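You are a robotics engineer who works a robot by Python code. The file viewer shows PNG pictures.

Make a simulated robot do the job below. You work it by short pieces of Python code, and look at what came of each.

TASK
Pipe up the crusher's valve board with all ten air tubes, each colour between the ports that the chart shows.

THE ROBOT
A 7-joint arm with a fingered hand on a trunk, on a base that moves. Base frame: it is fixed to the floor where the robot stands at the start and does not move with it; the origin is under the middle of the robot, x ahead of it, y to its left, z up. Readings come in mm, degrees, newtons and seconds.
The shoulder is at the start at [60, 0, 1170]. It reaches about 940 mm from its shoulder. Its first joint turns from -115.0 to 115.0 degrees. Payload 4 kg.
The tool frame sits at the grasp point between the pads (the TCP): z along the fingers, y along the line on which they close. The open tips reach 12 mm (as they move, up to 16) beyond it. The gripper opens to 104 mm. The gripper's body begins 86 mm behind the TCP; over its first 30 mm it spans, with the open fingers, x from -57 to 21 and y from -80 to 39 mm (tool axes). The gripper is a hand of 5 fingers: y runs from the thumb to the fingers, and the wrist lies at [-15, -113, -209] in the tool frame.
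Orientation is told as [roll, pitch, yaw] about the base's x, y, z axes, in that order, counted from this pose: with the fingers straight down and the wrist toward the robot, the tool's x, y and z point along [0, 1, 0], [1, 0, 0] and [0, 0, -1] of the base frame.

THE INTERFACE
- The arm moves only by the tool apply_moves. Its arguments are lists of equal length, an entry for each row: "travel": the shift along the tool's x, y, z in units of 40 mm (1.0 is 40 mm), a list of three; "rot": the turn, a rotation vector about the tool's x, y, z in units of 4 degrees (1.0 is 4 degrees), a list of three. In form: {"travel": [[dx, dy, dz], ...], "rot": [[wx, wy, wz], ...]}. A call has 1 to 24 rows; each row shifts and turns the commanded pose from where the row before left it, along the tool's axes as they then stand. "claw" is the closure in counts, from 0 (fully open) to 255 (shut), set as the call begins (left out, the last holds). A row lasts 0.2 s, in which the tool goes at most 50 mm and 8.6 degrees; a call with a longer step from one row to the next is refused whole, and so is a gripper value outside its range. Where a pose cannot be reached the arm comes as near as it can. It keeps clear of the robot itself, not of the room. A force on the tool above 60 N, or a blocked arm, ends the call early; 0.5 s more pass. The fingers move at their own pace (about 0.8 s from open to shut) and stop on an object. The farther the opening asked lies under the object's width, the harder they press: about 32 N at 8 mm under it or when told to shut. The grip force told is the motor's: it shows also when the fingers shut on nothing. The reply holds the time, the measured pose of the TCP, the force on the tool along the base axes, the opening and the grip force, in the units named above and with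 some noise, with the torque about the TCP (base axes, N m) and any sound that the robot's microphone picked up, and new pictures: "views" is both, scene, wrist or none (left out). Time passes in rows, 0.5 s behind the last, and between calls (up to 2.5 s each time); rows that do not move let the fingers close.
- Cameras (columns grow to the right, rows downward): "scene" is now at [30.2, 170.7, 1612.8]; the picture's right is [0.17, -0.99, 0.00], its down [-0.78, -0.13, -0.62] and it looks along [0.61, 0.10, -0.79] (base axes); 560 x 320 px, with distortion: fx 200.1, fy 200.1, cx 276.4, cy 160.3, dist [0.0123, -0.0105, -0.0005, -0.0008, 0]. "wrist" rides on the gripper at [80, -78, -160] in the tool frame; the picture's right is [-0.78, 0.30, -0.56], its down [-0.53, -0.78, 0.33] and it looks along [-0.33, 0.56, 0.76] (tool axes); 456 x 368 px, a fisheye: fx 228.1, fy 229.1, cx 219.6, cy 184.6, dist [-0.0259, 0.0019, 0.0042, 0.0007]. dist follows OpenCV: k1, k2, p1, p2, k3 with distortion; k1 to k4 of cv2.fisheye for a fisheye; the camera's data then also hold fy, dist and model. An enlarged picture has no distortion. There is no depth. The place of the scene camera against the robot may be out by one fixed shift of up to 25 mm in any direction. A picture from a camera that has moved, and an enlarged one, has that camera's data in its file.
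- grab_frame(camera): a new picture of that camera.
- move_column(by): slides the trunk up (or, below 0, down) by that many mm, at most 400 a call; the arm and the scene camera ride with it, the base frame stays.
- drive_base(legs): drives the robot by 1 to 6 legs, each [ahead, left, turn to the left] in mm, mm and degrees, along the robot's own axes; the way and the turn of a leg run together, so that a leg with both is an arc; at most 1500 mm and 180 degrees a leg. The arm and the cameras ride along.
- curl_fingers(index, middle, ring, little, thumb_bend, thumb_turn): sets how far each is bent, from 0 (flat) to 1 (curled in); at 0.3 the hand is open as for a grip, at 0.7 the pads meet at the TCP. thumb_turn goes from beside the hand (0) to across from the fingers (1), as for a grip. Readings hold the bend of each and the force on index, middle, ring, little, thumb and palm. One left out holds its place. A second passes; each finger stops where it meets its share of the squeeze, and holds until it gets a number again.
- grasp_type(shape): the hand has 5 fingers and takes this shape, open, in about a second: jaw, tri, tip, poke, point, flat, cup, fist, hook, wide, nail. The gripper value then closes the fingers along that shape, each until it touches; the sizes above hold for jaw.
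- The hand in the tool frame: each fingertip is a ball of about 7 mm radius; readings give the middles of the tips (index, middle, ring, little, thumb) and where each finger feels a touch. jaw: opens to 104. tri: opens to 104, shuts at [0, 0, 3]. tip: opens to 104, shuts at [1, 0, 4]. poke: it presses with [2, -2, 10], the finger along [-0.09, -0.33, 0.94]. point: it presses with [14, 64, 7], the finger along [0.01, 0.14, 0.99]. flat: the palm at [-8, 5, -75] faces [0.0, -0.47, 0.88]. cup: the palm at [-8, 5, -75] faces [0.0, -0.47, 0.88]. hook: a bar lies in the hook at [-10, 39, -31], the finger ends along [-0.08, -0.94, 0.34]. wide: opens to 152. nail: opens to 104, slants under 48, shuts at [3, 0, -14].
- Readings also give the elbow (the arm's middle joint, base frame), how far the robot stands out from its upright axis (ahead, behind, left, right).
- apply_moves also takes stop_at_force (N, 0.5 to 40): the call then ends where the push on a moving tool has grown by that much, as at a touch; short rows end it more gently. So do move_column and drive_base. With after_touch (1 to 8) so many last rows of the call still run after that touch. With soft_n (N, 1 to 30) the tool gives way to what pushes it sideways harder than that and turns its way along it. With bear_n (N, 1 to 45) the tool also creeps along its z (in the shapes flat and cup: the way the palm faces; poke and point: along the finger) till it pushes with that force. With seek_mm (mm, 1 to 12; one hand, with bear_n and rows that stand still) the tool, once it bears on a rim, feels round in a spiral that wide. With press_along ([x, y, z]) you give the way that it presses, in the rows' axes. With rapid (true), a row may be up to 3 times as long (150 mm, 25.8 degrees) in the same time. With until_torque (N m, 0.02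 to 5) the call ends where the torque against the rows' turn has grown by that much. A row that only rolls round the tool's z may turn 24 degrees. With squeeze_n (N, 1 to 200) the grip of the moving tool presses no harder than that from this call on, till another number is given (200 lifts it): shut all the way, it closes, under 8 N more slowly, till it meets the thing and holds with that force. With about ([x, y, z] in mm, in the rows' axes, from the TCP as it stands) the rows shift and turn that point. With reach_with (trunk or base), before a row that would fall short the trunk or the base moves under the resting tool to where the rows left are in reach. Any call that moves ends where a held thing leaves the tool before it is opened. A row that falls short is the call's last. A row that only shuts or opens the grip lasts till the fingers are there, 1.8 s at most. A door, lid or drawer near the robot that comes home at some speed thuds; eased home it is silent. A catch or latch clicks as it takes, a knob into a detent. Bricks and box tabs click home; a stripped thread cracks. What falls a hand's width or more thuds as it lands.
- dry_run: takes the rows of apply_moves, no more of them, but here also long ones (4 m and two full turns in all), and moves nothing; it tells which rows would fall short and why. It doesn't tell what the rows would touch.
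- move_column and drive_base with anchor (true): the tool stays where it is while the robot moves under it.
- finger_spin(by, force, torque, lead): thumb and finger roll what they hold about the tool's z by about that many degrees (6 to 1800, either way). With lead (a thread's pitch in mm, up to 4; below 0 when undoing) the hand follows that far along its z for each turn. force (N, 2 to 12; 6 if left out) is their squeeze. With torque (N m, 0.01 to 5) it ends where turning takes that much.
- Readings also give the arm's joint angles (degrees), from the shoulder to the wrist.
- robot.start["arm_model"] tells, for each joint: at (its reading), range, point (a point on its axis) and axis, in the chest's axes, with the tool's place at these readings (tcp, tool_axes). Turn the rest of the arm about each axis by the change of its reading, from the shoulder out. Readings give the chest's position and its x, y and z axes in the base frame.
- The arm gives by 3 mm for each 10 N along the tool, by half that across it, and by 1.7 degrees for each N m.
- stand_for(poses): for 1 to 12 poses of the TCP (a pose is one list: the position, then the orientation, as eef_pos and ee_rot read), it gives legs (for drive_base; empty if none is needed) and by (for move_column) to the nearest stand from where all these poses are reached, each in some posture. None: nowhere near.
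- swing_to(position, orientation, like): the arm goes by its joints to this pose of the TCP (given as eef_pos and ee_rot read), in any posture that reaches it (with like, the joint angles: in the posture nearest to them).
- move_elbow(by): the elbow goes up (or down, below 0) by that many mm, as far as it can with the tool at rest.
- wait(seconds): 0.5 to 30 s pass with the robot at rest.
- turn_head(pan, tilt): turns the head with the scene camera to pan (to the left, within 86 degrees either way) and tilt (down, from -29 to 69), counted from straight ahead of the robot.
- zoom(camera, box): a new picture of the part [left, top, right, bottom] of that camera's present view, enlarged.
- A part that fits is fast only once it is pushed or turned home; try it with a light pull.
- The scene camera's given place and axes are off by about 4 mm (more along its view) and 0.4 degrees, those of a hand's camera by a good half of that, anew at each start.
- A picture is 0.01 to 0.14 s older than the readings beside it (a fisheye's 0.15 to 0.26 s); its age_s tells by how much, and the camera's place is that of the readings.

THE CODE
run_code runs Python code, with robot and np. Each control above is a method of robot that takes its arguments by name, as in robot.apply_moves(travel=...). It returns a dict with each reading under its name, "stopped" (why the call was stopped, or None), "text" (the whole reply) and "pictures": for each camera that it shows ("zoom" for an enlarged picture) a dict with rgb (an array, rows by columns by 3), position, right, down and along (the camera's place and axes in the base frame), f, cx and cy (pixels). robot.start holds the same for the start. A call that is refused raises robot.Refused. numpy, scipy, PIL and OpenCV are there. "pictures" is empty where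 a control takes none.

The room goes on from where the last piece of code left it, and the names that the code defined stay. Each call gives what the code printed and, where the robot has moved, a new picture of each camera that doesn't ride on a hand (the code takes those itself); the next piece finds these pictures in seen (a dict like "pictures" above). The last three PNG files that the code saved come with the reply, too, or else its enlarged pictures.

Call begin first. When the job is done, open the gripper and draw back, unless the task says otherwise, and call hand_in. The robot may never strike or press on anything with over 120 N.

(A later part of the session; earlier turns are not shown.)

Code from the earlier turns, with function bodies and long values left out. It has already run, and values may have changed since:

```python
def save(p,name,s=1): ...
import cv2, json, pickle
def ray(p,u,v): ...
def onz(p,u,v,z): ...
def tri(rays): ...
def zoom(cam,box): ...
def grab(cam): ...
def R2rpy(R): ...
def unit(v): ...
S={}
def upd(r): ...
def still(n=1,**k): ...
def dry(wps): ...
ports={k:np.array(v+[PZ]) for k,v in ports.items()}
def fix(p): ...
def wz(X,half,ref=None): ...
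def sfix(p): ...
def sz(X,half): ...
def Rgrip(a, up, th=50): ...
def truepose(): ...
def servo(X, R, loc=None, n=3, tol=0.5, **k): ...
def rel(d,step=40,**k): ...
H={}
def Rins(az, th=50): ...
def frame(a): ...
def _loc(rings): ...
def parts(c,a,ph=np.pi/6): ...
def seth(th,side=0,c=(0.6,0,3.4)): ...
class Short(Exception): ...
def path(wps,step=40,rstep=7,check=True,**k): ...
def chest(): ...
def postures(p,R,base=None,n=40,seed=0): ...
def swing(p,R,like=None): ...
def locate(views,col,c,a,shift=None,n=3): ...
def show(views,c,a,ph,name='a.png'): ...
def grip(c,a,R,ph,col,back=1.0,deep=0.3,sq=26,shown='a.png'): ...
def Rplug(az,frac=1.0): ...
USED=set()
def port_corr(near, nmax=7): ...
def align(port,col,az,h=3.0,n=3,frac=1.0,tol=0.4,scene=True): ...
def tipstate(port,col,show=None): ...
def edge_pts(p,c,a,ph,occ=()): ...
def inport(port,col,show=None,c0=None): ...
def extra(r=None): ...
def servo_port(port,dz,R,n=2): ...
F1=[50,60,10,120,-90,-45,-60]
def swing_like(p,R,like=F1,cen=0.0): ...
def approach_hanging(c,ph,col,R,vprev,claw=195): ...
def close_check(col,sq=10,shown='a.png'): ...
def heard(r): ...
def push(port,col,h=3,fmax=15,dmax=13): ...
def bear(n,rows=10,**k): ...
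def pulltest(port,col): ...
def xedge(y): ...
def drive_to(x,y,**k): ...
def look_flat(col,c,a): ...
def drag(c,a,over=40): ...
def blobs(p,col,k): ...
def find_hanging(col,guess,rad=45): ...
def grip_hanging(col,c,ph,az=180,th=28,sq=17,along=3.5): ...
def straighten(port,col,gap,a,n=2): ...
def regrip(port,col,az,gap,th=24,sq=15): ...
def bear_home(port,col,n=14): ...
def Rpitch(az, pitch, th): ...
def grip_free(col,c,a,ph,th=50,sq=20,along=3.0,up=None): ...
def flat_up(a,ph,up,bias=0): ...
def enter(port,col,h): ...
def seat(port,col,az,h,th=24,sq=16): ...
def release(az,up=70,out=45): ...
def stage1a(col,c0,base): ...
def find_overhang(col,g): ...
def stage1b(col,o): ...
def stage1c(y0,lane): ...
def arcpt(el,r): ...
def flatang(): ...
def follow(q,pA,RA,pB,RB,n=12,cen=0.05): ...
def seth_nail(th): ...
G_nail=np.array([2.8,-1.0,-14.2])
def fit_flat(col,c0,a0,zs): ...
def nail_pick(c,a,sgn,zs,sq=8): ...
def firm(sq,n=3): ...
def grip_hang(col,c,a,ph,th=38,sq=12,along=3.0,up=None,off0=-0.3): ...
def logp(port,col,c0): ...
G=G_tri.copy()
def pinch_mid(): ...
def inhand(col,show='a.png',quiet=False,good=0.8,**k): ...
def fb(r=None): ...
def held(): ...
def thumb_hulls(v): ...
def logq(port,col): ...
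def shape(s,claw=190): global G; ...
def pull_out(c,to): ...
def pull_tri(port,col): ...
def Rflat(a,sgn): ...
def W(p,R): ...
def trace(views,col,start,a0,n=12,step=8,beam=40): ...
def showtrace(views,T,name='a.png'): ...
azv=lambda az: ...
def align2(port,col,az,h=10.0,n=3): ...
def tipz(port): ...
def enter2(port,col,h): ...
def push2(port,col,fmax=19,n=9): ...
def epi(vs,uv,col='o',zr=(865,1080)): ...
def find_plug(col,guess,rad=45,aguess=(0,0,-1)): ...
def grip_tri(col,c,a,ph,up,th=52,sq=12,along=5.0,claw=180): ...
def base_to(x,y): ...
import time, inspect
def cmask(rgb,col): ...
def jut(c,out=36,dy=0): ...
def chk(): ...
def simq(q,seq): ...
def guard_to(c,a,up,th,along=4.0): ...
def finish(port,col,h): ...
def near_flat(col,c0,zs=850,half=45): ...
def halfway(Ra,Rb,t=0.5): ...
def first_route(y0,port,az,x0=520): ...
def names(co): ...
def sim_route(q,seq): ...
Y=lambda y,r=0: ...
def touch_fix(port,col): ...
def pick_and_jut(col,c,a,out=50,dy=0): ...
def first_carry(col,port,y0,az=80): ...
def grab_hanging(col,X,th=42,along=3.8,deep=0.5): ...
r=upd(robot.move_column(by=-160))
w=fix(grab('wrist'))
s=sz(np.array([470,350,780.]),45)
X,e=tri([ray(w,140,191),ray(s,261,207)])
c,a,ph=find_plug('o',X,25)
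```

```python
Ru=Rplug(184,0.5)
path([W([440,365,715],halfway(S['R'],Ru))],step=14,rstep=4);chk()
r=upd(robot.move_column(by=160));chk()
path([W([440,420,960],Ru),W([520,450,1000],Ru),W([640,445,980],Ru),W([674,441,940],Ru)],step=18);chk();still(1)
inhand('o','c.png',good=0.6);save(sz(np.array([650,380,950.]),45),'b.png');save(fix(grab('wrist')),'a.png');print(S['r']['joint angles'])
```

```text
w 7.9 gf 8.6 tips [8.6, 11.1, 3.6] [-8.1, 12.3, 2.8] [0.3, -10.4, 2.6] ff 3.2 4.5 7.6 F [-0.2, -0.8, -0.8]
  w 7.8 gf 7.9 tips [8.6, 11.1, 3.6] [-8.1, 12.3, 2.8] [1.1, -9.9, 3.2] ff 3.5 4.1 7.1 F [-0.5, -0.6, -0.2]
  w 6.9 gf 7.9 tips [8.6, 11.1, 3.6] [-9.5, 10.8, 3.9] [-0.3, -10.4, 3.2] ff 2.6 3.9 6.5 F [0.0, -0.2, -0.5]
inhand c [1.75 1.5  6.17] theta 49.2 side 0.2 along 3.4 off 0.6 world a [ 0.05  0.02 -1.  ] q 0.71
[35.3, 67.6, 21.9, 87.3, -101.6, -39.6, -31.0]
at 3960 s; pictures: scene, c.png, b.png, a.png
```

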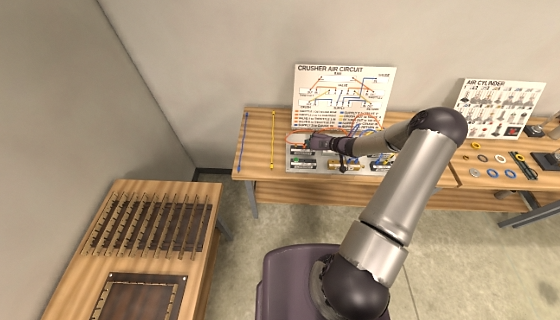

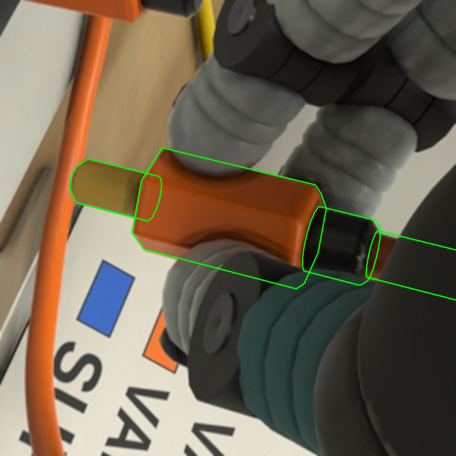

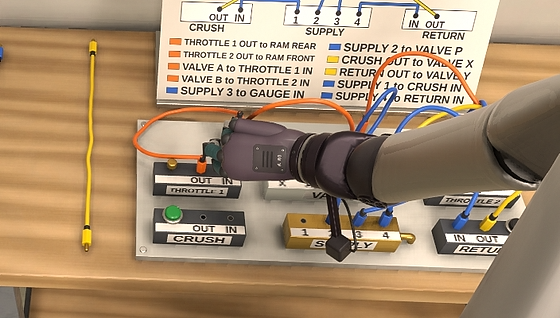

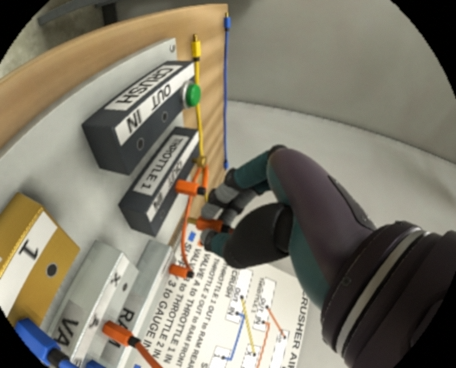

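```python
def finish(port,col,h):
    gap,a=enter2(port,col,h)
    if not(gap<8.8 and a[2]<-0.975 and held()): print('NOT ENTERED WELL');return False
    sn,gap=push2(port,col,n=11)
    if not sn or gap>2.0: print('NO SNAP',sn,gap);return False
    g=pull_tri(port,col);print('pull',S['r']['mean force'],g)
    return g<2.0 and S['r']['mean force'][2]<-2.5
h=align2('T1in','o',186,n=2);print(h,S['r']['mean force']);fb()
if held() and abs(S['r']['mean force'][2])<2.0:
    ok=finish('T1in','o',h);print(ok)
```

```text
tip-port [ 0.73  2.25 24.77] tilt 2.9 th 49.2 side 0.2 along 3.4 q 0.71 5 F [-0.11, 0.47, -0.31]
tip-port [0.23 0.41 8.9 ] tilt 2.0 th 49.3 side -1.5 along 3.5 q 0.64 5 F [0.14, 0.21, -0.52]
final tip-port [0.3  0.1  2.28] 4
2.275689497950566 [-0.24, 0.3, 0.08]
  w 6.2 gf 8.5 tips [8.6, 11.1, 3.6] [-8.7, 12.1, 4.1] [-0.3, -10.4, 3.2] ff 3.2 4.4 7.2 F [-0.24, 0.3, 0.08]
  depth 1.4 [-0.04 -0.25  0.08]
  depth 2.5 [-0.99 -0.28  1.91]
  depth 2.8 [-1.11  0.06  1.87]
  depth 4.6 [-0.88  0.18  3.5 ]
  depth 6.3 [-0.71  0.42  4.88]
  gap 6.0 a [ 0.05 -0.06 -1.  ] q 0.74 F [-0.95, 0.72, 4.96] G-axis [-1.67 -1.32  2.6 ] []
  w 4.3 gf 12.3 tips [8.8, 10.4, 4.0] [-8.0, 11.5, 5.4] [-1.4, -9.2, 3.0] ff 5.6 7.6 12.3 F [-0.95, 0.72, 4.96]
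  push [-0.96 -0.7   6.02] []
  push [-2.36  0.5   9.32] []
  push [-1.46  0.4  10.62] []
  push [-1.66 -0.6  13.22] []
  push [-0.66  1.3  17.62] []
  push [-1.16 -0.6  19.42] []
  gap 3.6 a [ 0.   -0.11 -0.99] q 0.84 F [-0.03, -0.34, 19.15] G-axis [-2.94 -1.24 -0.91] []
  w 5.3 gf 12.1 tips [7.8, 8.6, 3.1] [-8.0, 11.5, 5.4] [-3.9, -10.2, 3.5] ff 11.7 7.3 14.4 F [-0.03, -0.34, 19.15]
NO SNAP False 3.5760356516605043
False
at 3980 s; pictures: scene, a.png, b.png, c.png
```

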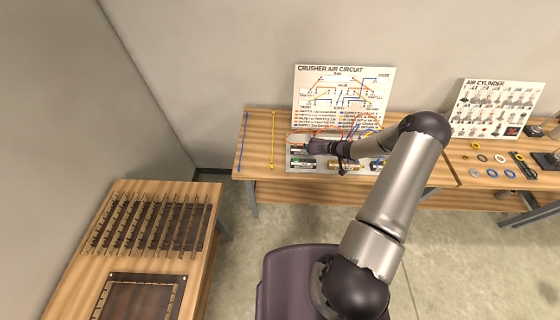

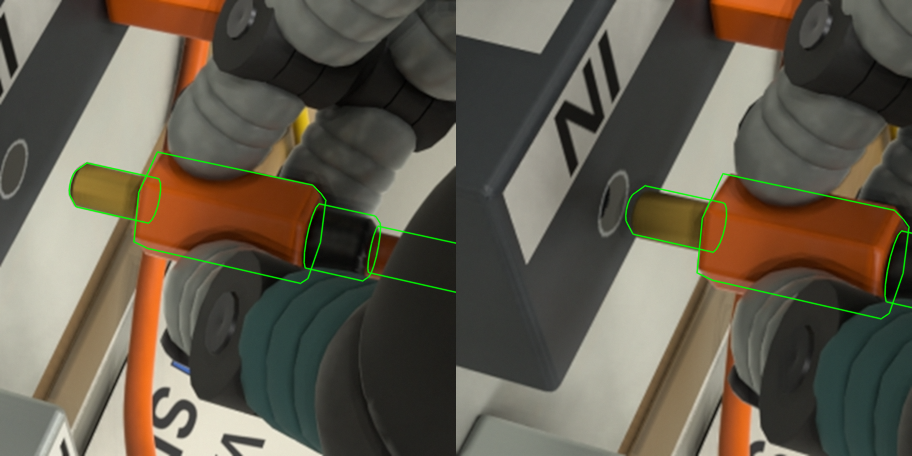

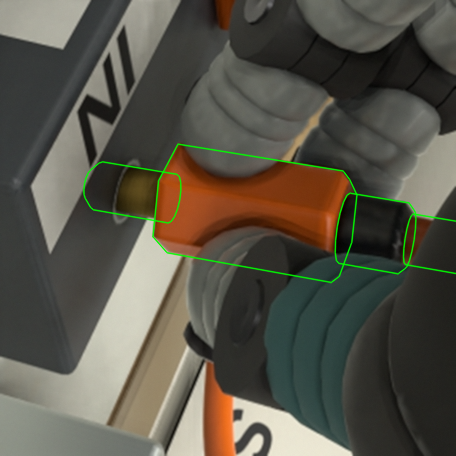

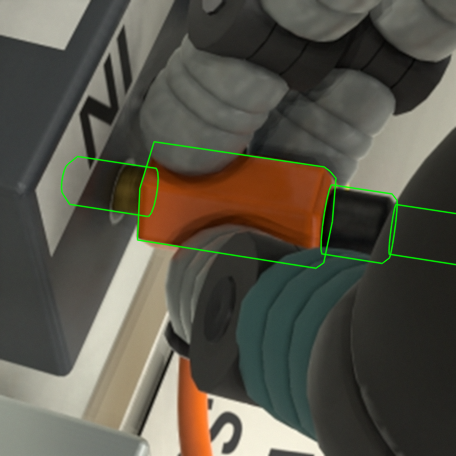

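```python
F=S['r']['mean force'][2]
for i in range(4):
    rel([0,0,float(np.clip((F-1)*0.35,0.5,5))],step=2.5);still(2);F=S['r']['mean force'][2]
    if F<2.5:break
still(4,claw=198);gap,a=inport('T1in','o','a.png',c0=15)
p_,R_=truepose();g=H['pc']-5.2*H['pa']+0.6*azv(6);print(g-(p_+R_@G))
servo(g,R_,n=2,step=3);still(7,claw=255,squeeze_n=12);fb();gap,a=inport('T1in','o','b.png',c0=15)
H['F0']=np.array([-0.2,0.3,0.0])
if held() and gap<6.5:
    sn,gap=push2('T1in','o',n=11);print(sn,gap)
    if sn: g=pull_tri('T1in','o');print(g,S['r']['mean force'])
```

```text
gap 3.7 a [ 0.02 -0.05 -1.  ] q 0.94 F [-0.32, -0.83, 2.21] G-axis [-3.5   0.19  0.45] []
[3.96 0.17 4.7 ]
  w 4.3 gf 11.9 tips [8.1, 8.9, 5.3] [-9.0, 7.1, 3.6] [0.3, -12.9, 3.0] ff 8.4 4.9 11.0 F [-0.91, 0.97, 1.17]
  gap 4.2 a [ 0.02  0.01 -1.  ] q 0.79 F [-0.91, 0.97, 1.17] G-axis [0.56 2.55 6.05] []
  push [-2.3  1.1  4.3] []
  push [-0.6  0.8  8.3] []
  push [-1.1  2.2 12.8] []
  push [-2.9  1.3 11.6] ['heard: snap']
  gap 0.1 a [-0.06 -0.08 -1.  ] q 0.86 F [-2.51, 1.96, 11.69] G-axis [0.17 2.99 4.85] []
  w 4.3 gf 11.8 tips [9.2, 7.9, 5.3] [-7.3, 8.7, 4.2] [-2.1, -12.7, 2.2] ff 10.2 8.8 14.1 F [-2.51, 1.96, 11.69]
True 0.051327139029126556
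  gap 0.8 a [ 0.02  0.01 -1.  ] q 0.62 F [-0.56, 0.29, -3.12] G-axis [0.63 1.94 8.76] []
0.8219596602320962 [-0.56, 0.29, -3.12]
at 3999 s; pictures: scene, a.png, b.png, c.png
```

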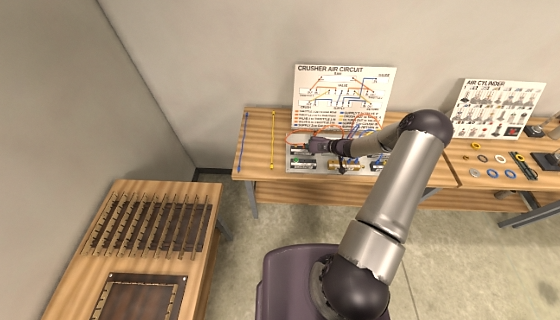

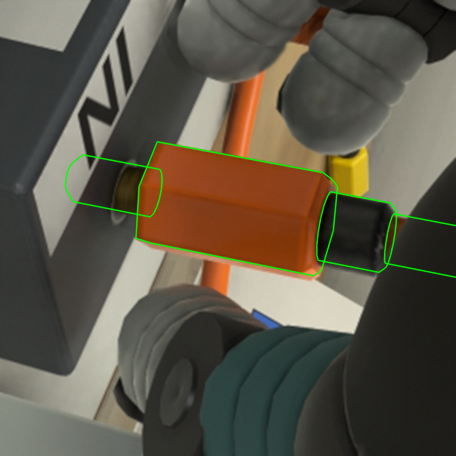

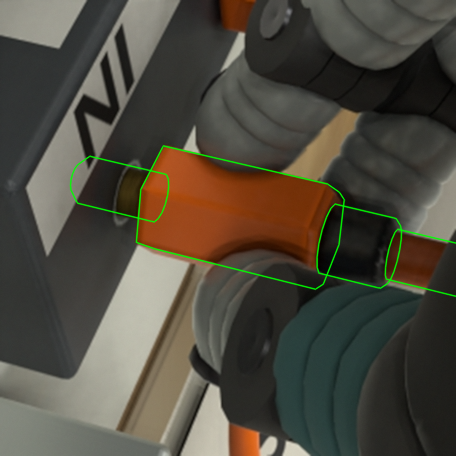

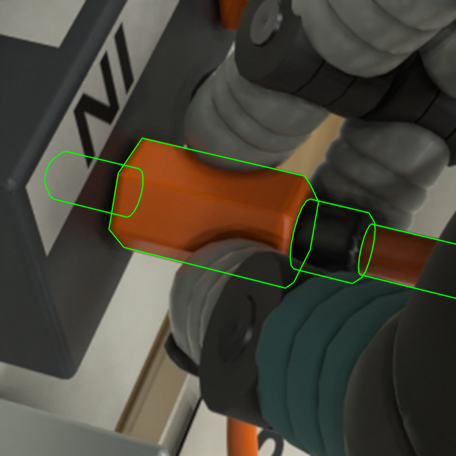

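```python
rel([0,0,-1.5]);still(4,claw=197);USED.add('T1in');fb()
rel(azv(186)*22+[0,0,12],step=5);print(S['r']['contact_force'])
rel(azv(180)*50+[0,0,40],step=10);print(S['r']['contact_force'])
rel([-150,-120,60],step=25);print(S['p'],S['r']['contact_force']);still(2)
save(sz(np.array([680,460,930.]),50),'b.png');w=fix(grab('wrist'));save(cv2.resize(w['rgb'],None,fx=2,fy=2),'a.png');print(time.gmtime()[3:5])
```

```text
w 23.9 gf 0.0 tips [8.8, 19.3, 4.4] [-9.3, 17.3, 3.7] [-0.2, -19.5, 3.3] ff 0.1 3.1 0.0 F [-0.68, -0.86, -0.37]
[-0.4, -0.4, 0.3]
[-0.8, -0.3, -0.1]
[ 448.7  319.  1026.8] [0.0, 0.6, 0.1]
(7, 2)
at 4007 s; pictures: scene, b.png, a.png
```

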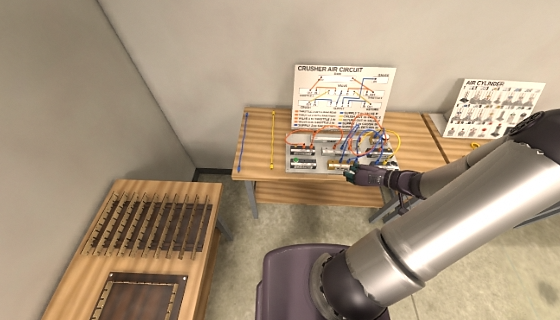

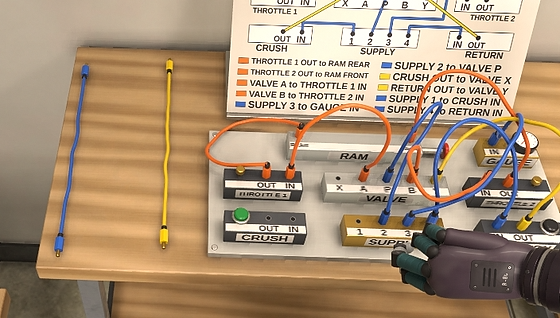

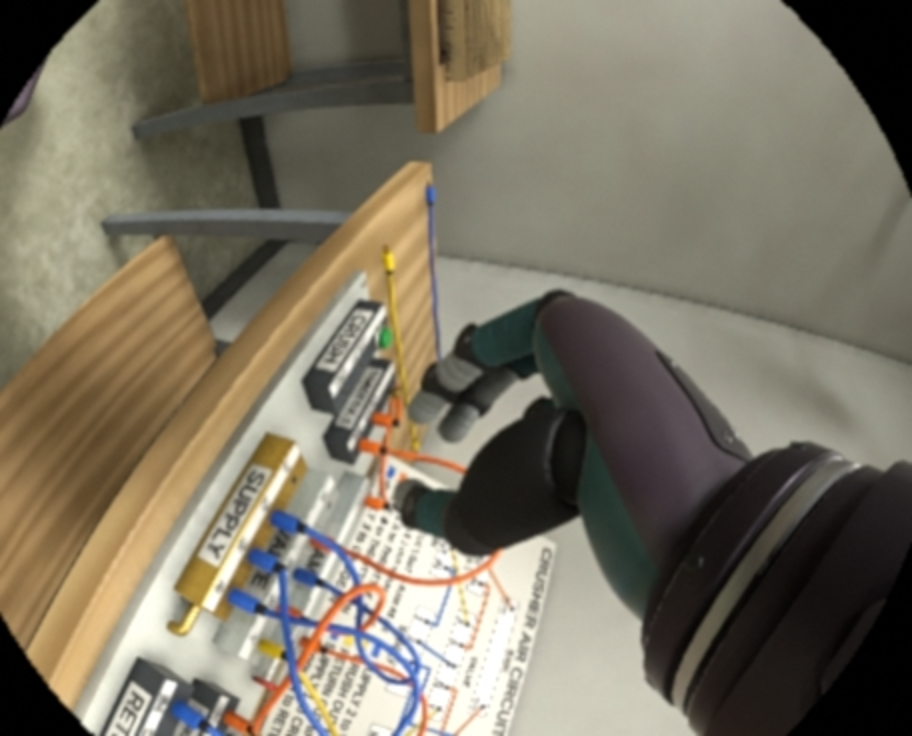

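```python
r=drive_to(40,550);shape('nail',190)
path([([500,640,1040],Y(90,-15)),([560,797,945],Y(90))],step=30);still(2);print(S['r']['joint angles'],chest()[0])
c0=near_flat('b',np.array([573,797,856.]));print(c0)
c,a,q_=fit_flat('b',c0,np.array([-1,0,0.]),850);save(fix(grab('wrist')),'a.png')
```

```text
[-9.6, 56.4, 8.9, 89.1, -128.2, -36.7, 60.6] [  42.6  550.2 1248.4]
[571.14 799.91 856.  ]
flat plug [569.79 799.62 856.  ] [-1.    0.01 -0.  ] [0.8993517756462097]
at 4016 s; pictures: scene, c.png, a.png
```

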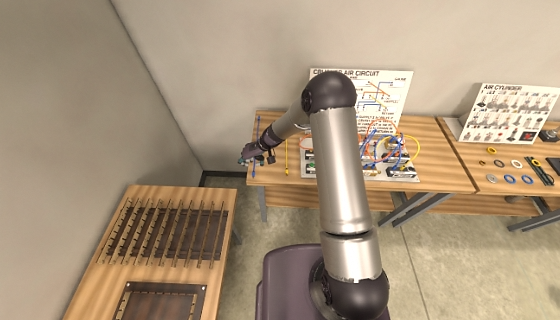

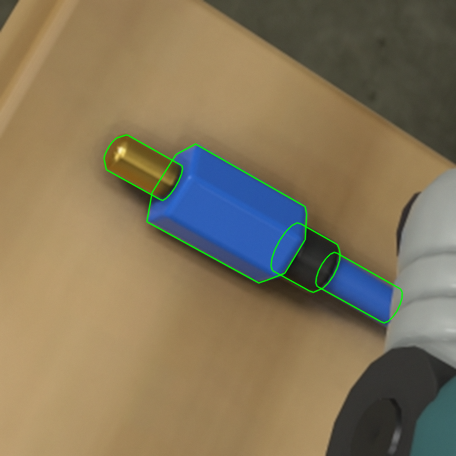

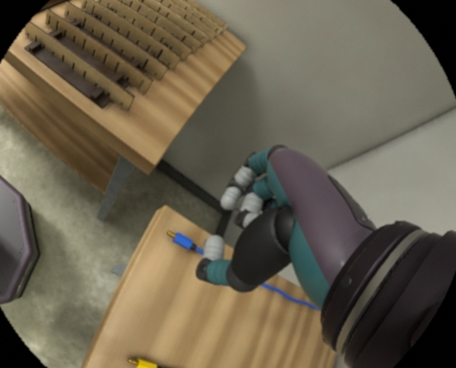

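```python
c,a,ph=pick_and_jut('b',c,a,48,-55);print(xedge(c[1])-c[0],S['r']['joint angles'])
Rg=Rgrip(a,[0,0,1],43);Ru=Rins(220,42)
wT=[W([500,c[1]-15,900],Y(R2rpy(Rg)[2]+5,25)),W([545,600,945],Y(125,5)),W([580,490,955],Y(132,-25)),W([594,446,930],Ru)]
print(R2rpy(Rg),dry([W(c,Rg)]+wT+[W(ports['Cin']+[0,0,15],Ru)])[:300])
cp,CA=chest();_=sim_route(np.array(S['r']['joint angles']),[(S['p'],S['R'],cp)]+[(p_,R_,cp) for p_,R_ in [W(c,Rg)]+wT])
```

```text
flat plug [569.83 799.57 856.  ] [-1.    0.01 -0.  ] [0.8911718726158142]
[0.25 0.23 6.22] [0.07, -0.28, -0.14]
  w 24.3 gf 0.0 tips [2.1, 18.9, -13.9]  [1.8, -19.2, -15.4] ff 2.1 0.0 0.5 F [-0.13, 0.07, 1.07]
[-0.57 -0.44  0.56]
  w 10.9 gf 4.6 tips [2.7, 10.8, -14.7]  [2.7, -13.6, -16.1] ff 5.9 0.1 4.6 F [0.17, 0.74, 2.64]
  w 10.1 gf 5.1 tips [2.9, 10.7, -13.9]  [3.3, -14.0, -15.3] ff 3.2 0.0 3.1 F [0.1, 1.6, -0.5]
  w 7.4 gf 8.1 tips [2.7, 9.3, -13.0]  [1.6, -12.6, -14.7] ff 6.3 0.1 5.9 F [-0.1, -0.18, 0.0]
True [573.1 800.2 857.6]
plug about [570.47 799.3  871.19]
  w 7.4 gf 8.1 tips [3.3, 9.4, -13.6]  [1.6, -12.6, -14.7] ff 6.4 0.0 6.0 F [-0.2, 0.8, -0.1]
  w 7.4 gf 8.0 tips [3.3, 9.4, -13.6]  [1.6, -12.6, -14.7] ff 6.3 0.0 6.1 F [-0.08, 0.0, 0.02]
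[479.9  744.57 848.  ]
plug c [480.64 739.54 842.66] a [-0.95 -0.11 -0.3 ] q [0.88 0.89] shift [ 0.   -0.    0.45  0.65]
47.05809457382884 [-5.1, 55.1, 5.4, 92.1, -131.8, -47.8, 63.7]
[29.67  0.   96.86] every row is in reach
fingertips at the last pose, as now bent (base frame): [[575.0, 456.0, 896.0], [584.0, 464.0, 908.0], [583.0, 424.0, 963.0], [586.0, 426.0, 975.0], [609.0, 424.0, 903.0]]
[482. 739. 846.] [ -28.   83.  -28.   72. -108.  -80.   62.] 0.0 [ 408.  710. 1296.]
[501. 724. 903.] [ -30.   76.  -34.   75. -110.  -85.   58.] 0.0 [ 394.  718. 1336.]
[545. 599. 949.] [ -23.   70.  -42.   78. -118.  -88.   21.] 0.0 [ 405.  674. 1370.]
[579. 488. 958.] [  -1.   68.  -36.   78. -114.  -89.  -17.] 0.0 [ 425.  553. 1383.]
[592. 444. 932.] [  14.   73.  -27.   74. -111.  -90.  -31.] 0.0 [ 425.  464. 1355.]
at 4041 s; pictures: scene, a.png, c.png
```

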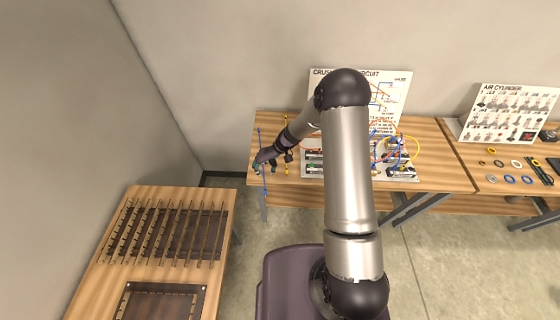

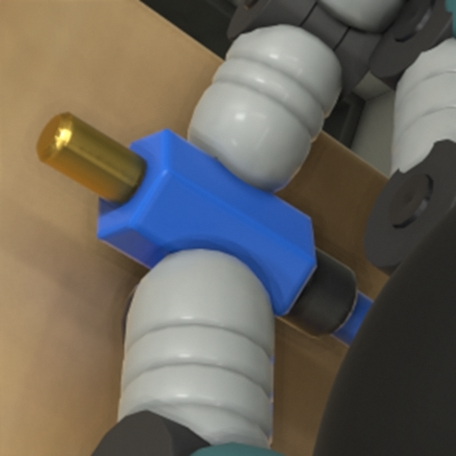

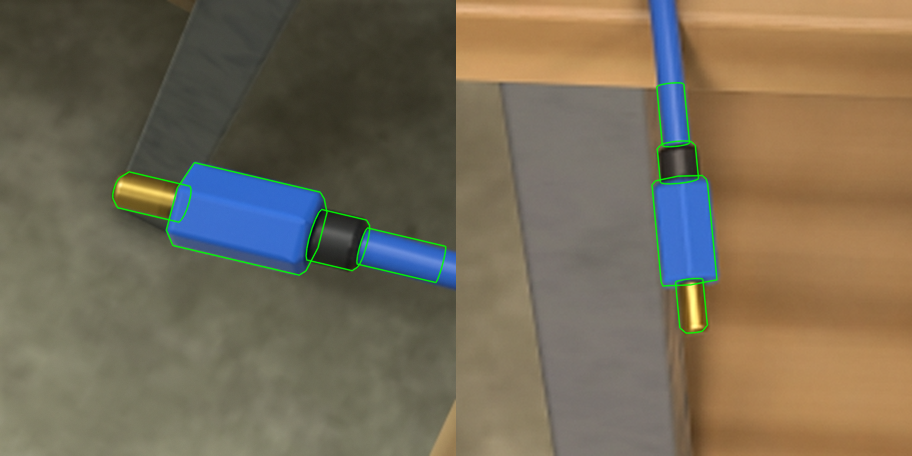

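```python
import inspect
o=grip_tri('b',c,a,ph,up=[0,0,1],th=43,along=3.4,deep=1.0)
fb();print(o, H['th'],H['side'],H['along'],H['q'])
```

```text
rpy [29.67  0.   96.86]
  open: along 4.1 off -2.1 y 0.6 q 0.93 moved [-0.13 -0.9   0.95] F [0.14, 0.15, 0.36]
  open: along 3.5 off -0.6 y 0.8 q 0.96 moved [-0.66 -0.01  1.62] F [-0.27, 0.08, -0.03]
  w 7.1 gf 11.7 tips [9.3, 8.0, 3.2] [-8.8, 8.3, 3.7] [-0.3, -13.3, 2.9] ff 4.7 5.4 9.9 F [0.01, -0.13, -0.04]
inhand c [ 1.53 -0.4   7.19] theta 41.6 side -2.8 along 3.9 off 1.6 world a [-0.93 -0.17 -0.32] q 0.91
  w 7.1 gf 11.7 tips [9.3, 8.0, 3.2] [-8.8, 8.3, 3.7] [-0.3, -13.3, 2.9] ff 4.7 5.4 9.9 F [0.01, -0.13, -0.04]
True 41.591093593096566 -2.8229611391010345 3.9137968199893893 0.9106789827346802
at 4052 s; pictures: scene, b.png, c.png
```

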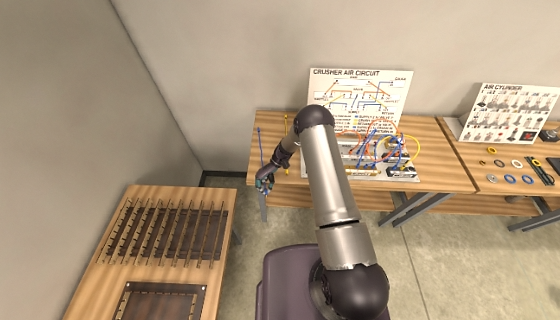

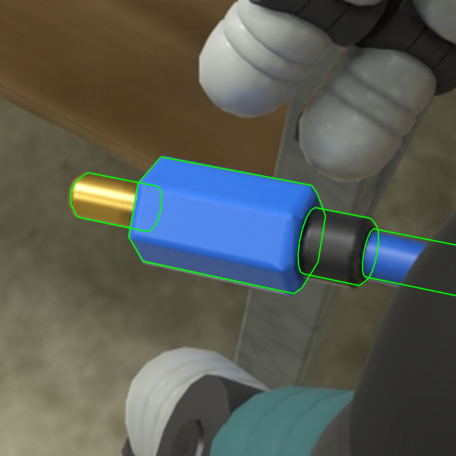

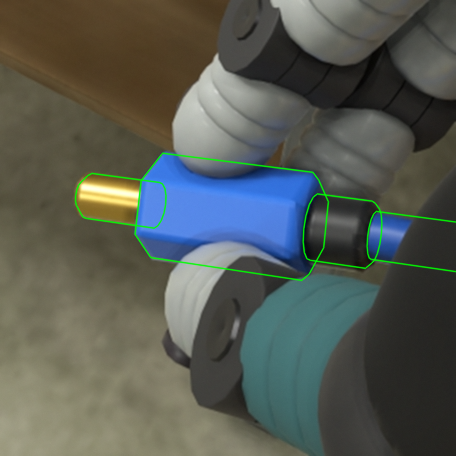

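```python
r=path(wT[:2],step=20,rstep=6)
fb();print(held(),r['stopped'])
inhand('b','a.png')
v=grab('scene');
v=sz([640,660,880],170);save(v['rgb'],'b.png')
```

```text
w 7.7 gf 12.0 tips [8.0, 8.4, 3.9] [-8.8, 8.3, 3.7] [-0.1, -12.9, 3.2] ff 5.7 5.7 10.8 F [0.7, -0.2, -0.2]
True None
inhand c [ 1.16 -0.11  6.79] theta 43.1 side -3.0 along 3.4 off 1.2 world a [-0.58 -0.47 -0.67] q 0.92
Traceback (most recent call last):
  File "code405", line 5, in <module>
    v=sz([640,660,880],170);save(v['rgb'],'b.png')
  File "code22", line 12, in sz
    def sz(X,half): return sfix(zoom_at('scene',X,half,sfix(grab('scene'))))
                                ~~~~~~~^^^^^^^^^^^^^^^^^^^^^^^^^^^^^^^^^^^^
  File "code11", line 9, in zoom_at
    return zoom(cam,[u-hx,v-half,u+hx,v+half])
  File "code3", line 37, in zoom
    def zoom(cam,box): return robot.zoom(camera=cam,box=[float(b) for b in box])['pictures']['zoom']
                              ~~~~~~~~~~^^^^^^^^^^^^^^^^^^^^^^^^^^^^^^^^^^^^^^^^
Refused: -35.0 is not a number from 0 to 560
at 4055 s; pictures: scene, a.png
```

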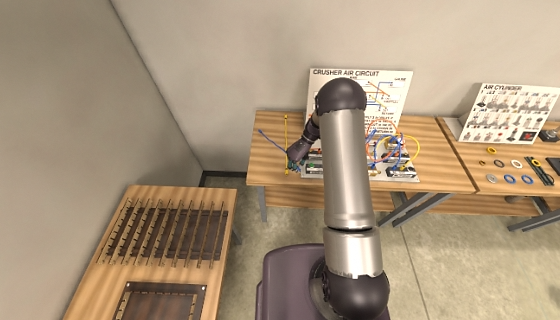

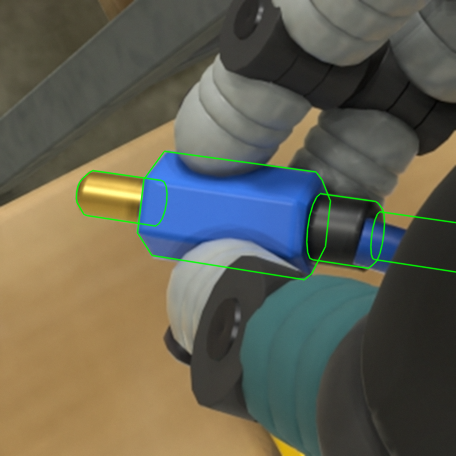

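```python
v=zoom('scene',[230,90,370,200]);save(v['rgb'],'b.png')
print(S['p'])
```

```text
[546.6 598.3 949.3]
at 4055 s; pictures: b.png
```

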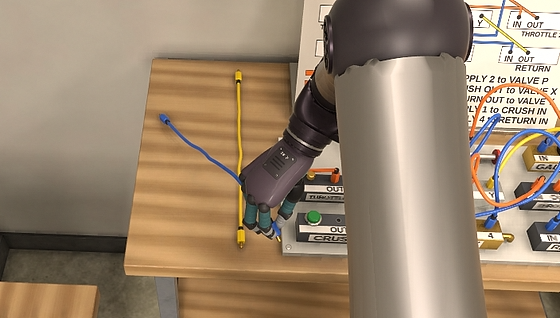

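```python
r=path(wT[2:],step=20,rstep=6)
fb();print(held(),r['stopped'])
h=align2('Cin','b',220,n=2)
v=zoom('scene',[230,90,370,200]);save(v['rgb'],'b.png')
```

```text
w 6.8 gf 12.0 tips [8.0, 8.4, 3.9] [-8.8, 8.3, 3.7] [-1.1, -12.5, 3.1] ff 4.9 6.3 10.8 F [-0.5, -0.7, -1.1]
True None
tip-port [ 1.4   0.97 12.49] tilt 2.8 th 41.5 side -2.6 along 3.4 q 0.91 4 F None
tip-port [-0.25  0.05  9.44] tilt 0.5 th 41.4 side -2.4 along 3.2 q 0.90 4 F [-0.26, 0.11, -0.24]
final tip-port [-0.33  0.04  2.49] 2
at 4061 s; pictures: scene, a.png, b.png
```

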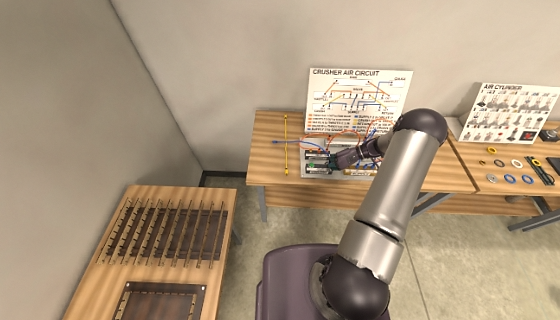

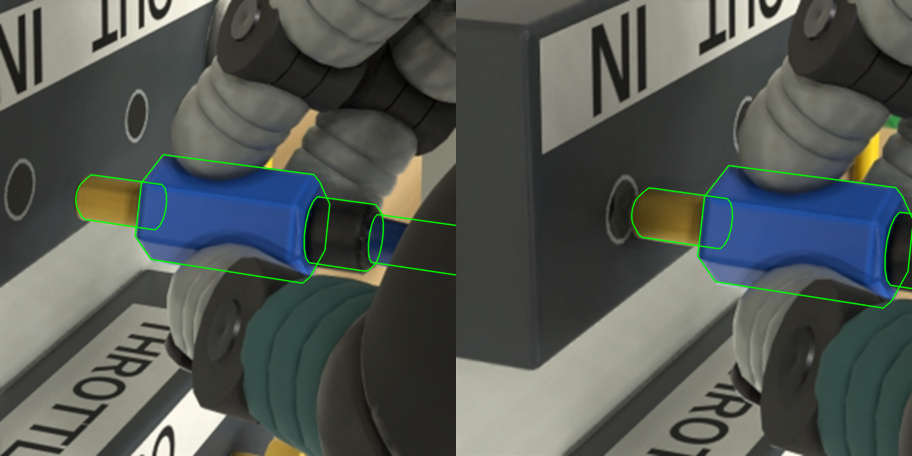

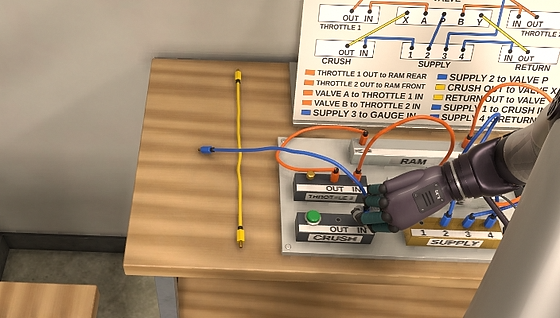

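```python
ok=finish('Cin','b',h);print(ok)
```

```text
depth 1.6 [0.12 0.22 0.03]
  depth 2.7 [0.57 0.79 1.66]
  depth 3.8 [0.21 0.42 2.53]
  depth 5.3 [0.29 0.86 4.2 ]
  depth 5.5 [0.1  0.36 4.32]
  gap 7.4 a [ 0.02  0.04 -1.  ] q 0.78 F [-0.15, 0.69, 4.3] G-axis [-1.23  0.55  2.33] []
  w 6.9 gf 11.9 tips [8.0, 8.4, 3.9] [-9.9, 8.3, 4.9] [-1.5, -13.5, 3.3] ff 5.0 6.0 10.7 F [-0.15, 0.69, 4.3]
  push [1.15 0.47 5.52] []
  push [-0.95  0.27  7.72] []
  push [-1.15  0.37 11.02] []
  push [-1.85  0.27 11.72] []
  push [-1.25  1.17 14.12] ['heard: snap']
  gap 1.3 a [ 0.    0.02 -1.  ] q 0.94 F [-1.01, 0.35, 14.98] G-axis [-1.61  0.36  1.18] []
  w 6.8 gf 12.5 tips [8.5, 8.9, 3.6] [-10.1, 8.0, 4.1] [-0.4, -13.1, 3.0] ff 13.0 6.6 11.7 F [-1.01, 0.35, 14.98]
  gap 1.3 a [ 0.04  0.03 -1.  ] q 0.89 F [1.74, 0.28, -3.44] G-axis [-1.65 -0.15  3.19] []
pull [1.74, 0.28, -3.44] 1.2851130540493614
True
at 4073 s; pictures: scene, b.png, c.png
```

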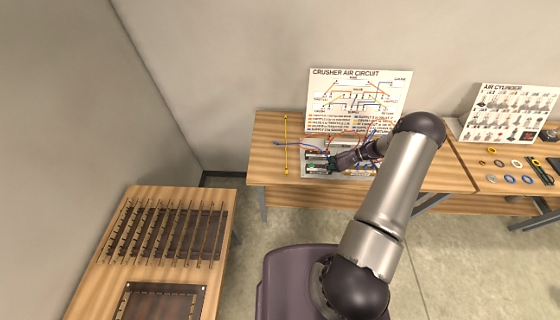

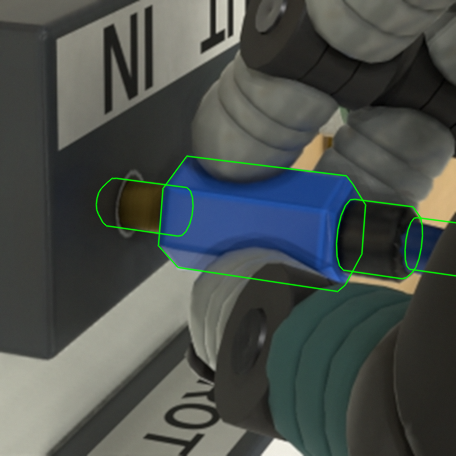

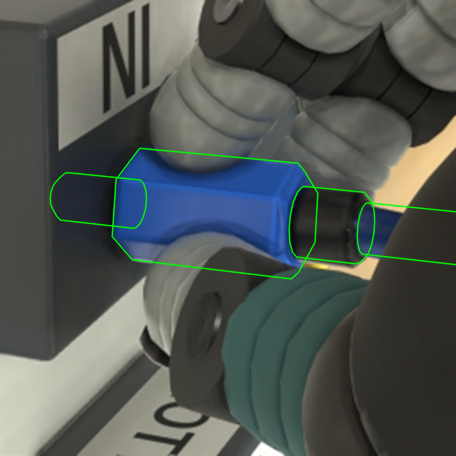

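```python
rel([0,0,-1.5]);still(4,claw=192);USED.add('Cin');fb()
d=azv(220);print(d)
rel(d*25+np.array([0,0,8]),step=6);fb()
r=still(2,claw=185)
rel(d*30+np.array([0,0,30]),step=10);fb()
rel(d*20+np.array([0,0,60]),step=20);fb()
v=zoom('scene',[230,90,370,200]);save(v['rgb'],'b.png')
save(grab('wrist')['rgb'],'a.png')
```

```text
w 25.2 gf 0.0 tips [8.7, 19.9, 4.0] [-8.3, 19.8, 3.7] [0.3, -20.6, 2.9] ff 0.0 0.0 0.0 F [0.31, 0.25, -0.77]
[-0.77 -0.64  0.  ]
  w 25.2 gf 0.0 tips [8.7, 19.9, 4.0] [-8.3, 19.8, 3.7] [0.3, -20.6, 2.9] ff 0.1 0.0 0.0 F [1.5, 0.0, -0.3]
  w 27.5 gf 0.1 tips [6.9, 21.1, 3.9] [-9.7, 21.0, 4.3] [-1.0, -22.7, 3.0] ff 0.0 0.0 0.0 F [-0.1, -0.2, -0.3]
  w 27.5 gf 0.0 tips [6.9, 21.1, 3.9] [-9.7, 21.0, 4.3] [-1.0, -22.7, 3.0] ff 0.0 0.0 0.0 F [0.1, -0.2, -0.1]
at 4080 s; pictures: scene, b.png, a.png
```

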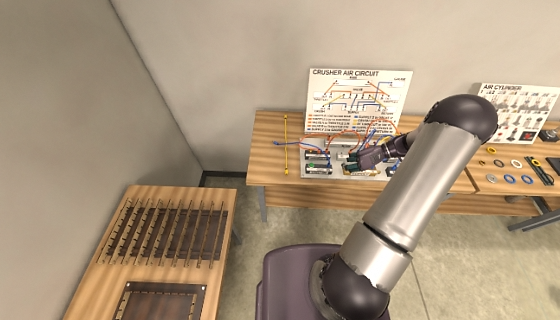

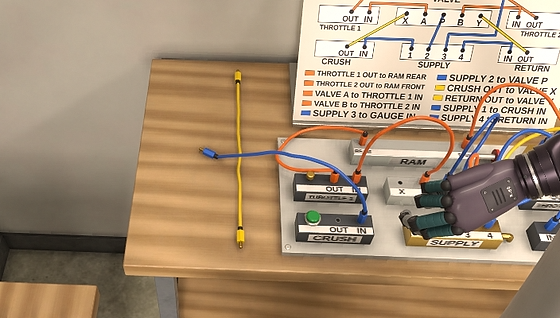

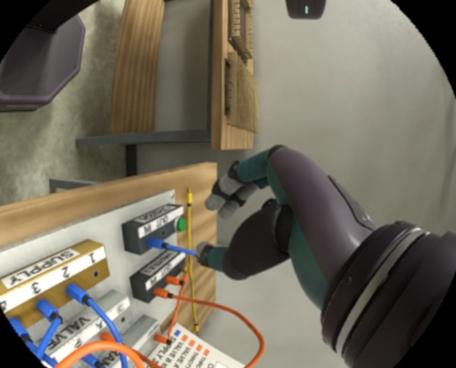

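```python
s_=sfix(zoom('scene',[260,125,300,160]));save(s_['rgb'],'a.png')
bl=blobs(s_,'b',15);print(bl)
for b in bl: print(onz(s_,*b[0],856))
print(S['p'],R2rpy(S['R']),S['r']['joint angles'])
w1=[([530,450,1090],Y(110,20)),([620,620,1060],Y(50,0)),([715,700,960],Y(-15,0))]
print(dry(w1))
```

```text
[(array([237.31, 161.93]), np.int32(162))]
[766.54 692.58 856.  ]
[ 534.6  393.5 1008.3] [-41.4  -2.7 130.1] [37.4, 58.1, -1.5, 80.5, -138.7, -85.4, -22.9]
every row is in reach
fingertips at the last pose, as now bent (base frame): [[736.0, 703.0, 956.0], [731.0, 686.0, 956.0], [700.0, 678.0, 1016.0], [695.0, 668.0, 1022.0], [691.0, 706.0, 957.0]]
at 4080 s; pictures: scene, a.png
```

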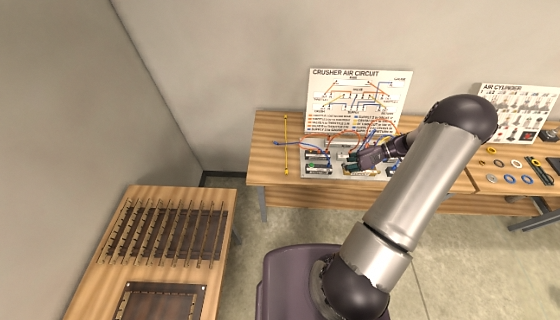

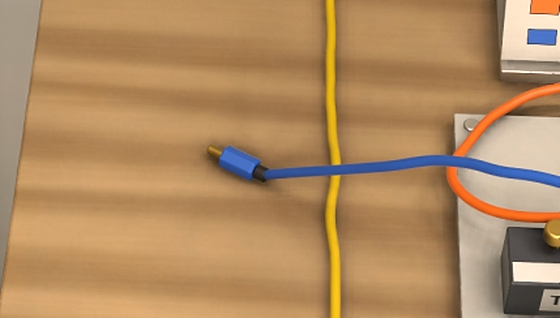

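```python
p1=onz(s_,212,151,856);p2=onz(s_,260,173,856);a0=unit(p1-p2);print(a0)
c0=np.array([766.5,692.6,856.])
w1=[([530,450,1090],Y(110,20)),([620,620,1060],Y(50,0)),(c0+[0,0,70],Rflat(a0,1))]
r=path(w1,step=35,rstep=7);fb()
shape('nail',197);still(2)
c=near_flat('b',c0);print(c)
path([(c+[0,0,45],Rflat(a0,1))],step=15);still(2)
c,a,q_=fit_flat('b',c,a0,850);print(S['r']['joint angles'],R2rpy(S['R']))
save(grab('wrist')['rgb'],'a.png')
```

```text
[0.51 0.86 0.  ]
Traceback (most recent call last):
  File "code411", line 4, in <module>
    r=path(w1,step=35,rstep=7);fb()
  File "code43", line 6, in path
    if not t.startswith('every'): raise Short(t.split('\n')[0])
                                  ^^^^^^^^^^^^^^^^^^^^^^^^^^^^^
Short: would fall short: row 16 (row 16: joint 7 at its end (1 is at the shoulder); short by 36.0 mm and 14.0 degrees; another posture of the arm reaches the last pose; with reach_with the robot looks for a place from which the rows are in reach)
at 4080 s; pictures: scene
```

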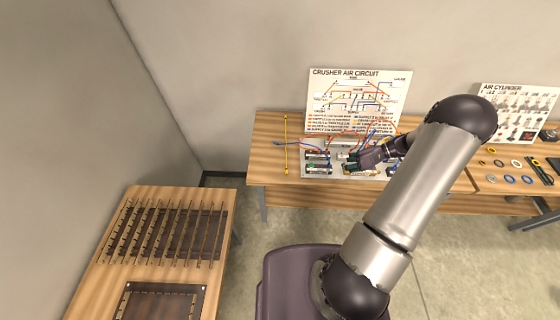

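```python
for yw in (-10,-15,-20,-25):
    w1=[([530,450,1090],Y(110,20)),([620,620,1060],Y(50,0)),(c0+[0,0,70],Y(yw,0)),(c0+[0,0,10],Y(yw,0))]
    print(yw,dry(w1).split('\n')[0][:150])
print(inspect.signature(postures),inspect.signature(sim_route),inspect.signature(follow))
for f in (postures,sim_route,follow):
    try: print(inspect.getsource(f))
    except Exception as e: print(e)
print(F1)
print([ (j['range']) for j in robot.start['arm_model']['joints']] if 'joints' in robot.start['arm_model'] else robot.start['arm_model'])
```

```text
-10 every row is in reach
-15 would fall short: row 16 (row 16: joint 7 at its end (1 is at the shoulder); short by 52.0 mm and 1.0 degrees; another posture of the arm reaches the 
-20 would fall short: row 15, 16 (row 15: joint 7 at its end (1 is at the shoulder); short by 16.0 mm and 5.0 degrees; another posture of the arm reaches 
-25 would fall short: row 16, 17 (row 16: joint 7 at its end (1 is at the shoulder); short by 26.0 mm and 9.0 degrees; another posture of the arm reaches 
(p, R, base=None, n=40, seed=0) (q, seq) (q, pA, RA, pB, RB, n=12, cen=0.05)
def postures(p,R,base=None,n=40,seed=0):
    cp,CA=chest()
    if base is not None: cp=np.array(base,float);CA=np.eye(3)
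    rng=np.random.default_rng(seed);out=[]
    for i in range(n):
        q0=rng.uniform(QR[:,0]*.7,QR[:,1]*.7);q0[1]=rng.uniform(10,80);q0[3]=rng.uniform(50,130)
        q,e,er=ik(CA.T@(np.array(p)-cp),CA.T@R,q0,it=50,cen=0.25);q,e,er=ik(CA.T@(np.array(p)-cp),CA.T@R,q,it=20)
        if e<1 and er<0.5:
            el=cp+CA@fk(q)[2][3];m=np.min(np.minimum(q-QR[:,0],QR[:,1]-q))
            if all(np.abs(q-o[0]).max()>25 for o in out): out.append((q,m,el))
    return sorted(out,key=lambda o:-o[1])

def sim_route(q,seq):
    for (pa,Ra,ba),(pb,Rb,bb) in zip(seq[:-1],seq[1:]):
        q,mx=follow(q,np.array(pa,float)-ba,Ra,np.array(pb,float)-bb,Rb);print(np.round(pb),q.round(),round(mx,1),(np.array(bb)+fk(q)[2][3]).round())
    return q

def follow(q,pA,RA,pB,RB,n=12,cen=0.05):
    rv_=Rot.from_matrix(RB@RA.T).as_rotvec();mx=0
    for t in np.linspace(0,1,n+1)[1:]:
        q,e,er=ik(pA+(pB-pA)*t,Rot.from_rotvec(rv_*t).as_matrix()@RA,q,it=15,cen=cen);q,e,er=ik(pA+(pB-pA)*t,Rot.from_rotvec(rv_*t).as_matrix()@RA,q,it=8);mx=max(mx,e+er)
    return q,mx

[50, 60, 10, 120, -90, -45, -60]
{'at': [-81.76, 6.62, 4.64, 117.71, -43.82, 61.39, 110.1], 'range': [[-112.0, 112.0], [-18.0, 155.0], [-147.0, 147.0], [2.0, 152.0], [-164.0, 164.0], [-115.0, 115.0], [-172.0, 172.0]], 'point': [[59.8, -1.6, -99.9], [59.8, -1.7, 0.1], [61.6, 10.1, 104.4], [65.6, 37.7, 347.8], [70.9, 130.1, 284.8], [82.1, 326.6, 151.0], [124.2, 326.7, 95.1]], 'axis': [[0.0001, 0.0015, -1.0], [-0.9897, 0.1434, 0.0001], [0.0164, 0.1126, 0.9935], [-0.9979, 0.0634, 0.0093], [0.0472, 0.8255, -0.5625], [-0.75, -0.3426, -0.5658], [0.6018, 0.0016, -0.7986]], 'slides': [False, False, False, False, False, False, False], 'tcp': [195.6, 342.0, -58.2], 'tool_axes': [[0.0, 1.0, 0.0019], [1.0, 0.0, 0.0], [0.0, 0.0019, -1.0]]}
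at 4080 s; pictures: scene
```

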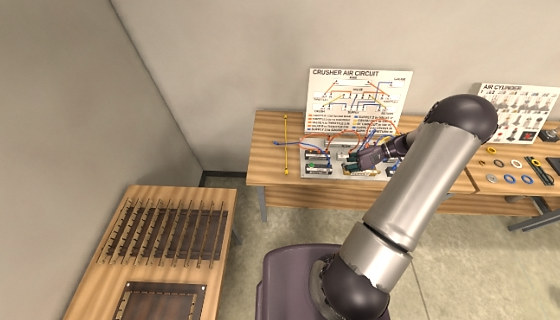

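```python
w1=[([530,450,1090],Y(110,20)),([620,620,1060],Y(50,0)),(c0+[0,0,70],Y(-10,0))]
r=path(w1,step=35,rstep=7);fb()
shape('nail',197);still(2)
c=near_flat('b',c0);print(c)
path([(c+[0,0,45],Y(-10,0))],step=15);still(2)
c,a,q_=fit_flat('b',c,a0,850);print(S['r']['joint angles'],R2rpy(S['R']))
save(grab('wrist')['rgb'],'a.png')
```

```text
w 27.5 gf 0.1 tips [6.9, 21.1, 3.9] [-9.7, 21.0, 4.3] [-1.0, -22.7, 3.0] ff 0.0 0.1 0.0 F [-0.9, -0.1, 0.2]
[766.02 690.15 856.  ]
flat plug [765.96 691.62 856.  ] [ 0.52  0.86 -0.  ] [0.8416097164154053]
[-39.5, 81.4, -47.8, 66.5, -109.5, -19.8, 167.0] [-0.2 -0.2 -9.7]
at 4093 s; pictures: scene, c.png, a.png
```

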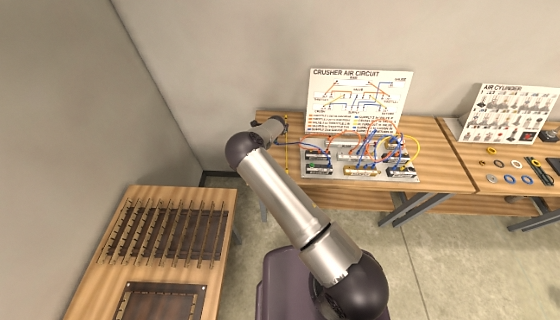

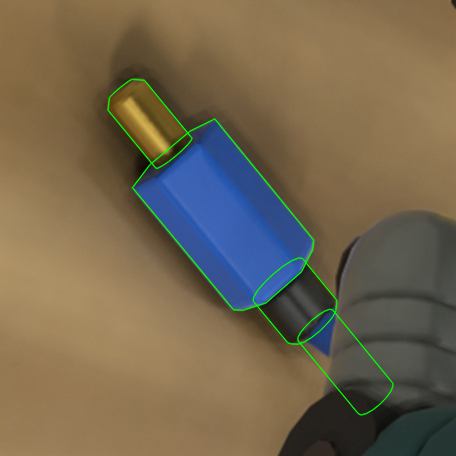

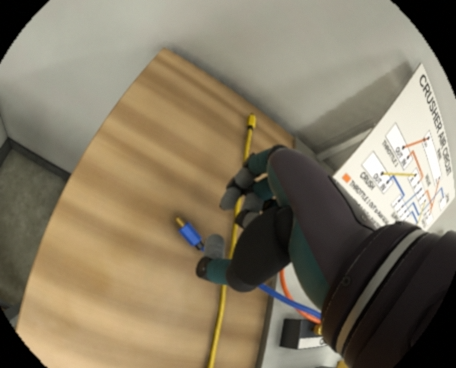

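```python
an=np.array([np.sin(np.radians(9)),np.cos(np.radians(9)),0])
ok=nail_pick(c,an,1,850,claw=194);print(ok,S['p'],S['r']['joint angles']);fb()
p,R=truepose();v=wz(p+R@G_nail,30);save(v['rgb'],'a.png')
```

```text
[0.74 0.21 6.45] [0.39, 0.15, 0.1]
  w 25.2 gf 0.0 tips [2.5, 18.7, -13.3]  [2.3, -20.1, -14.8] ff 3.3 0.0 0.3 F [0.08, 0.12, 0.85]
[ 0.81 -0.15  0.7 ]
  w 11.6 gf 5.0 tips [3.5, 11.5, -15.2]  [2.5, -13.4, -15.9] ff 6.5 0.0 3.8 F [0.82, -0.31, 3.21]
  w 9.8 gf 4.7 tips [3.0, 11.3, -13.8]  [2.3, -12.7, -14.8] ff 3.1 0.1 3.0 F [-0.1, 0.5, 0.7]
  w 8.6 gf 8.3 tips [3.1, 9.3, -13.7]  [2.7, -12.2, -15.3] ff 5.9 0.0 5.8 F [-0.35, -0.07, 0.03]
True [766.1 687.3 856.1] [-37.5, 85.0, -45.0, 63.7, -107.6, -17.0, 165.0]
  w 8.6 gf 8.3 tips [3.1, 9.3, -13.7]  [2.7, -12.2, -15.3] ff 5.9 0.0 5.8 F [-0.35, -0.07, 0.03]
at 4103 s; pictures: scene, a.png
```

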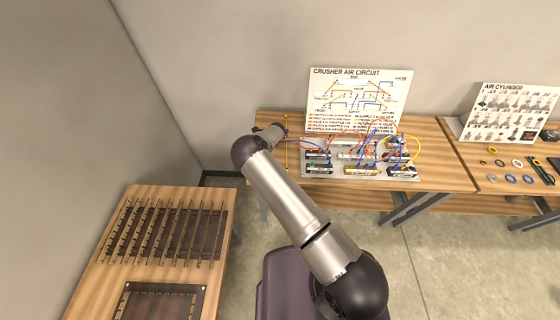

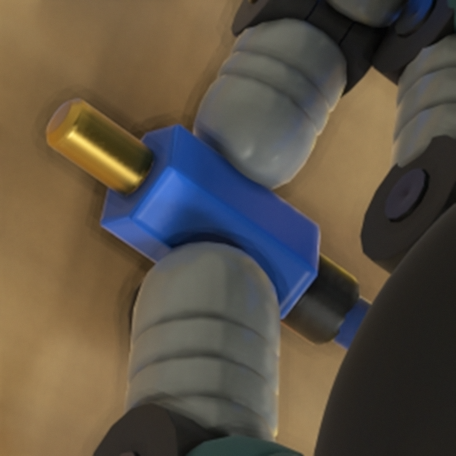

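```python
w2=[([755,692,900],Y(-5,0)),([680,715,935],Y(10,0)),([580,710,940],Y(28,0)),([470,635,935],Y(58,0)),([405,510,920],Y(88,0))]
w3=[([400,390,880],Y(108,0)),([425,335,830],Y(115,0))]
print(dry(w2+w3))
r=path(w2,step=22,rstep=6,stop_at_force=5);fb();print(r['stopped'],held())
v=zoom('scene',[230,110,400,230]);save(v['rgb'],'a.png')
```

```text
every row is in reach
fingertips at the last pose, as now bent (base frame): [[419.0, 342.0, 844.0], [434.0, 336.0, 889.0], [450.0, 342.0, 896.0], [462.0, 346.0, 901.0], [430.0, 323.0, 846.0]]
  w 6.8 gf 7.8 tips [3.3, 10.0, -13.0]  [2.8, -12.1, -15.1] ff 6.9 0.0 6.8 F [0.3, 0.4, -0.6]
None True
at 4125 s; pictures: scene, a.png
```

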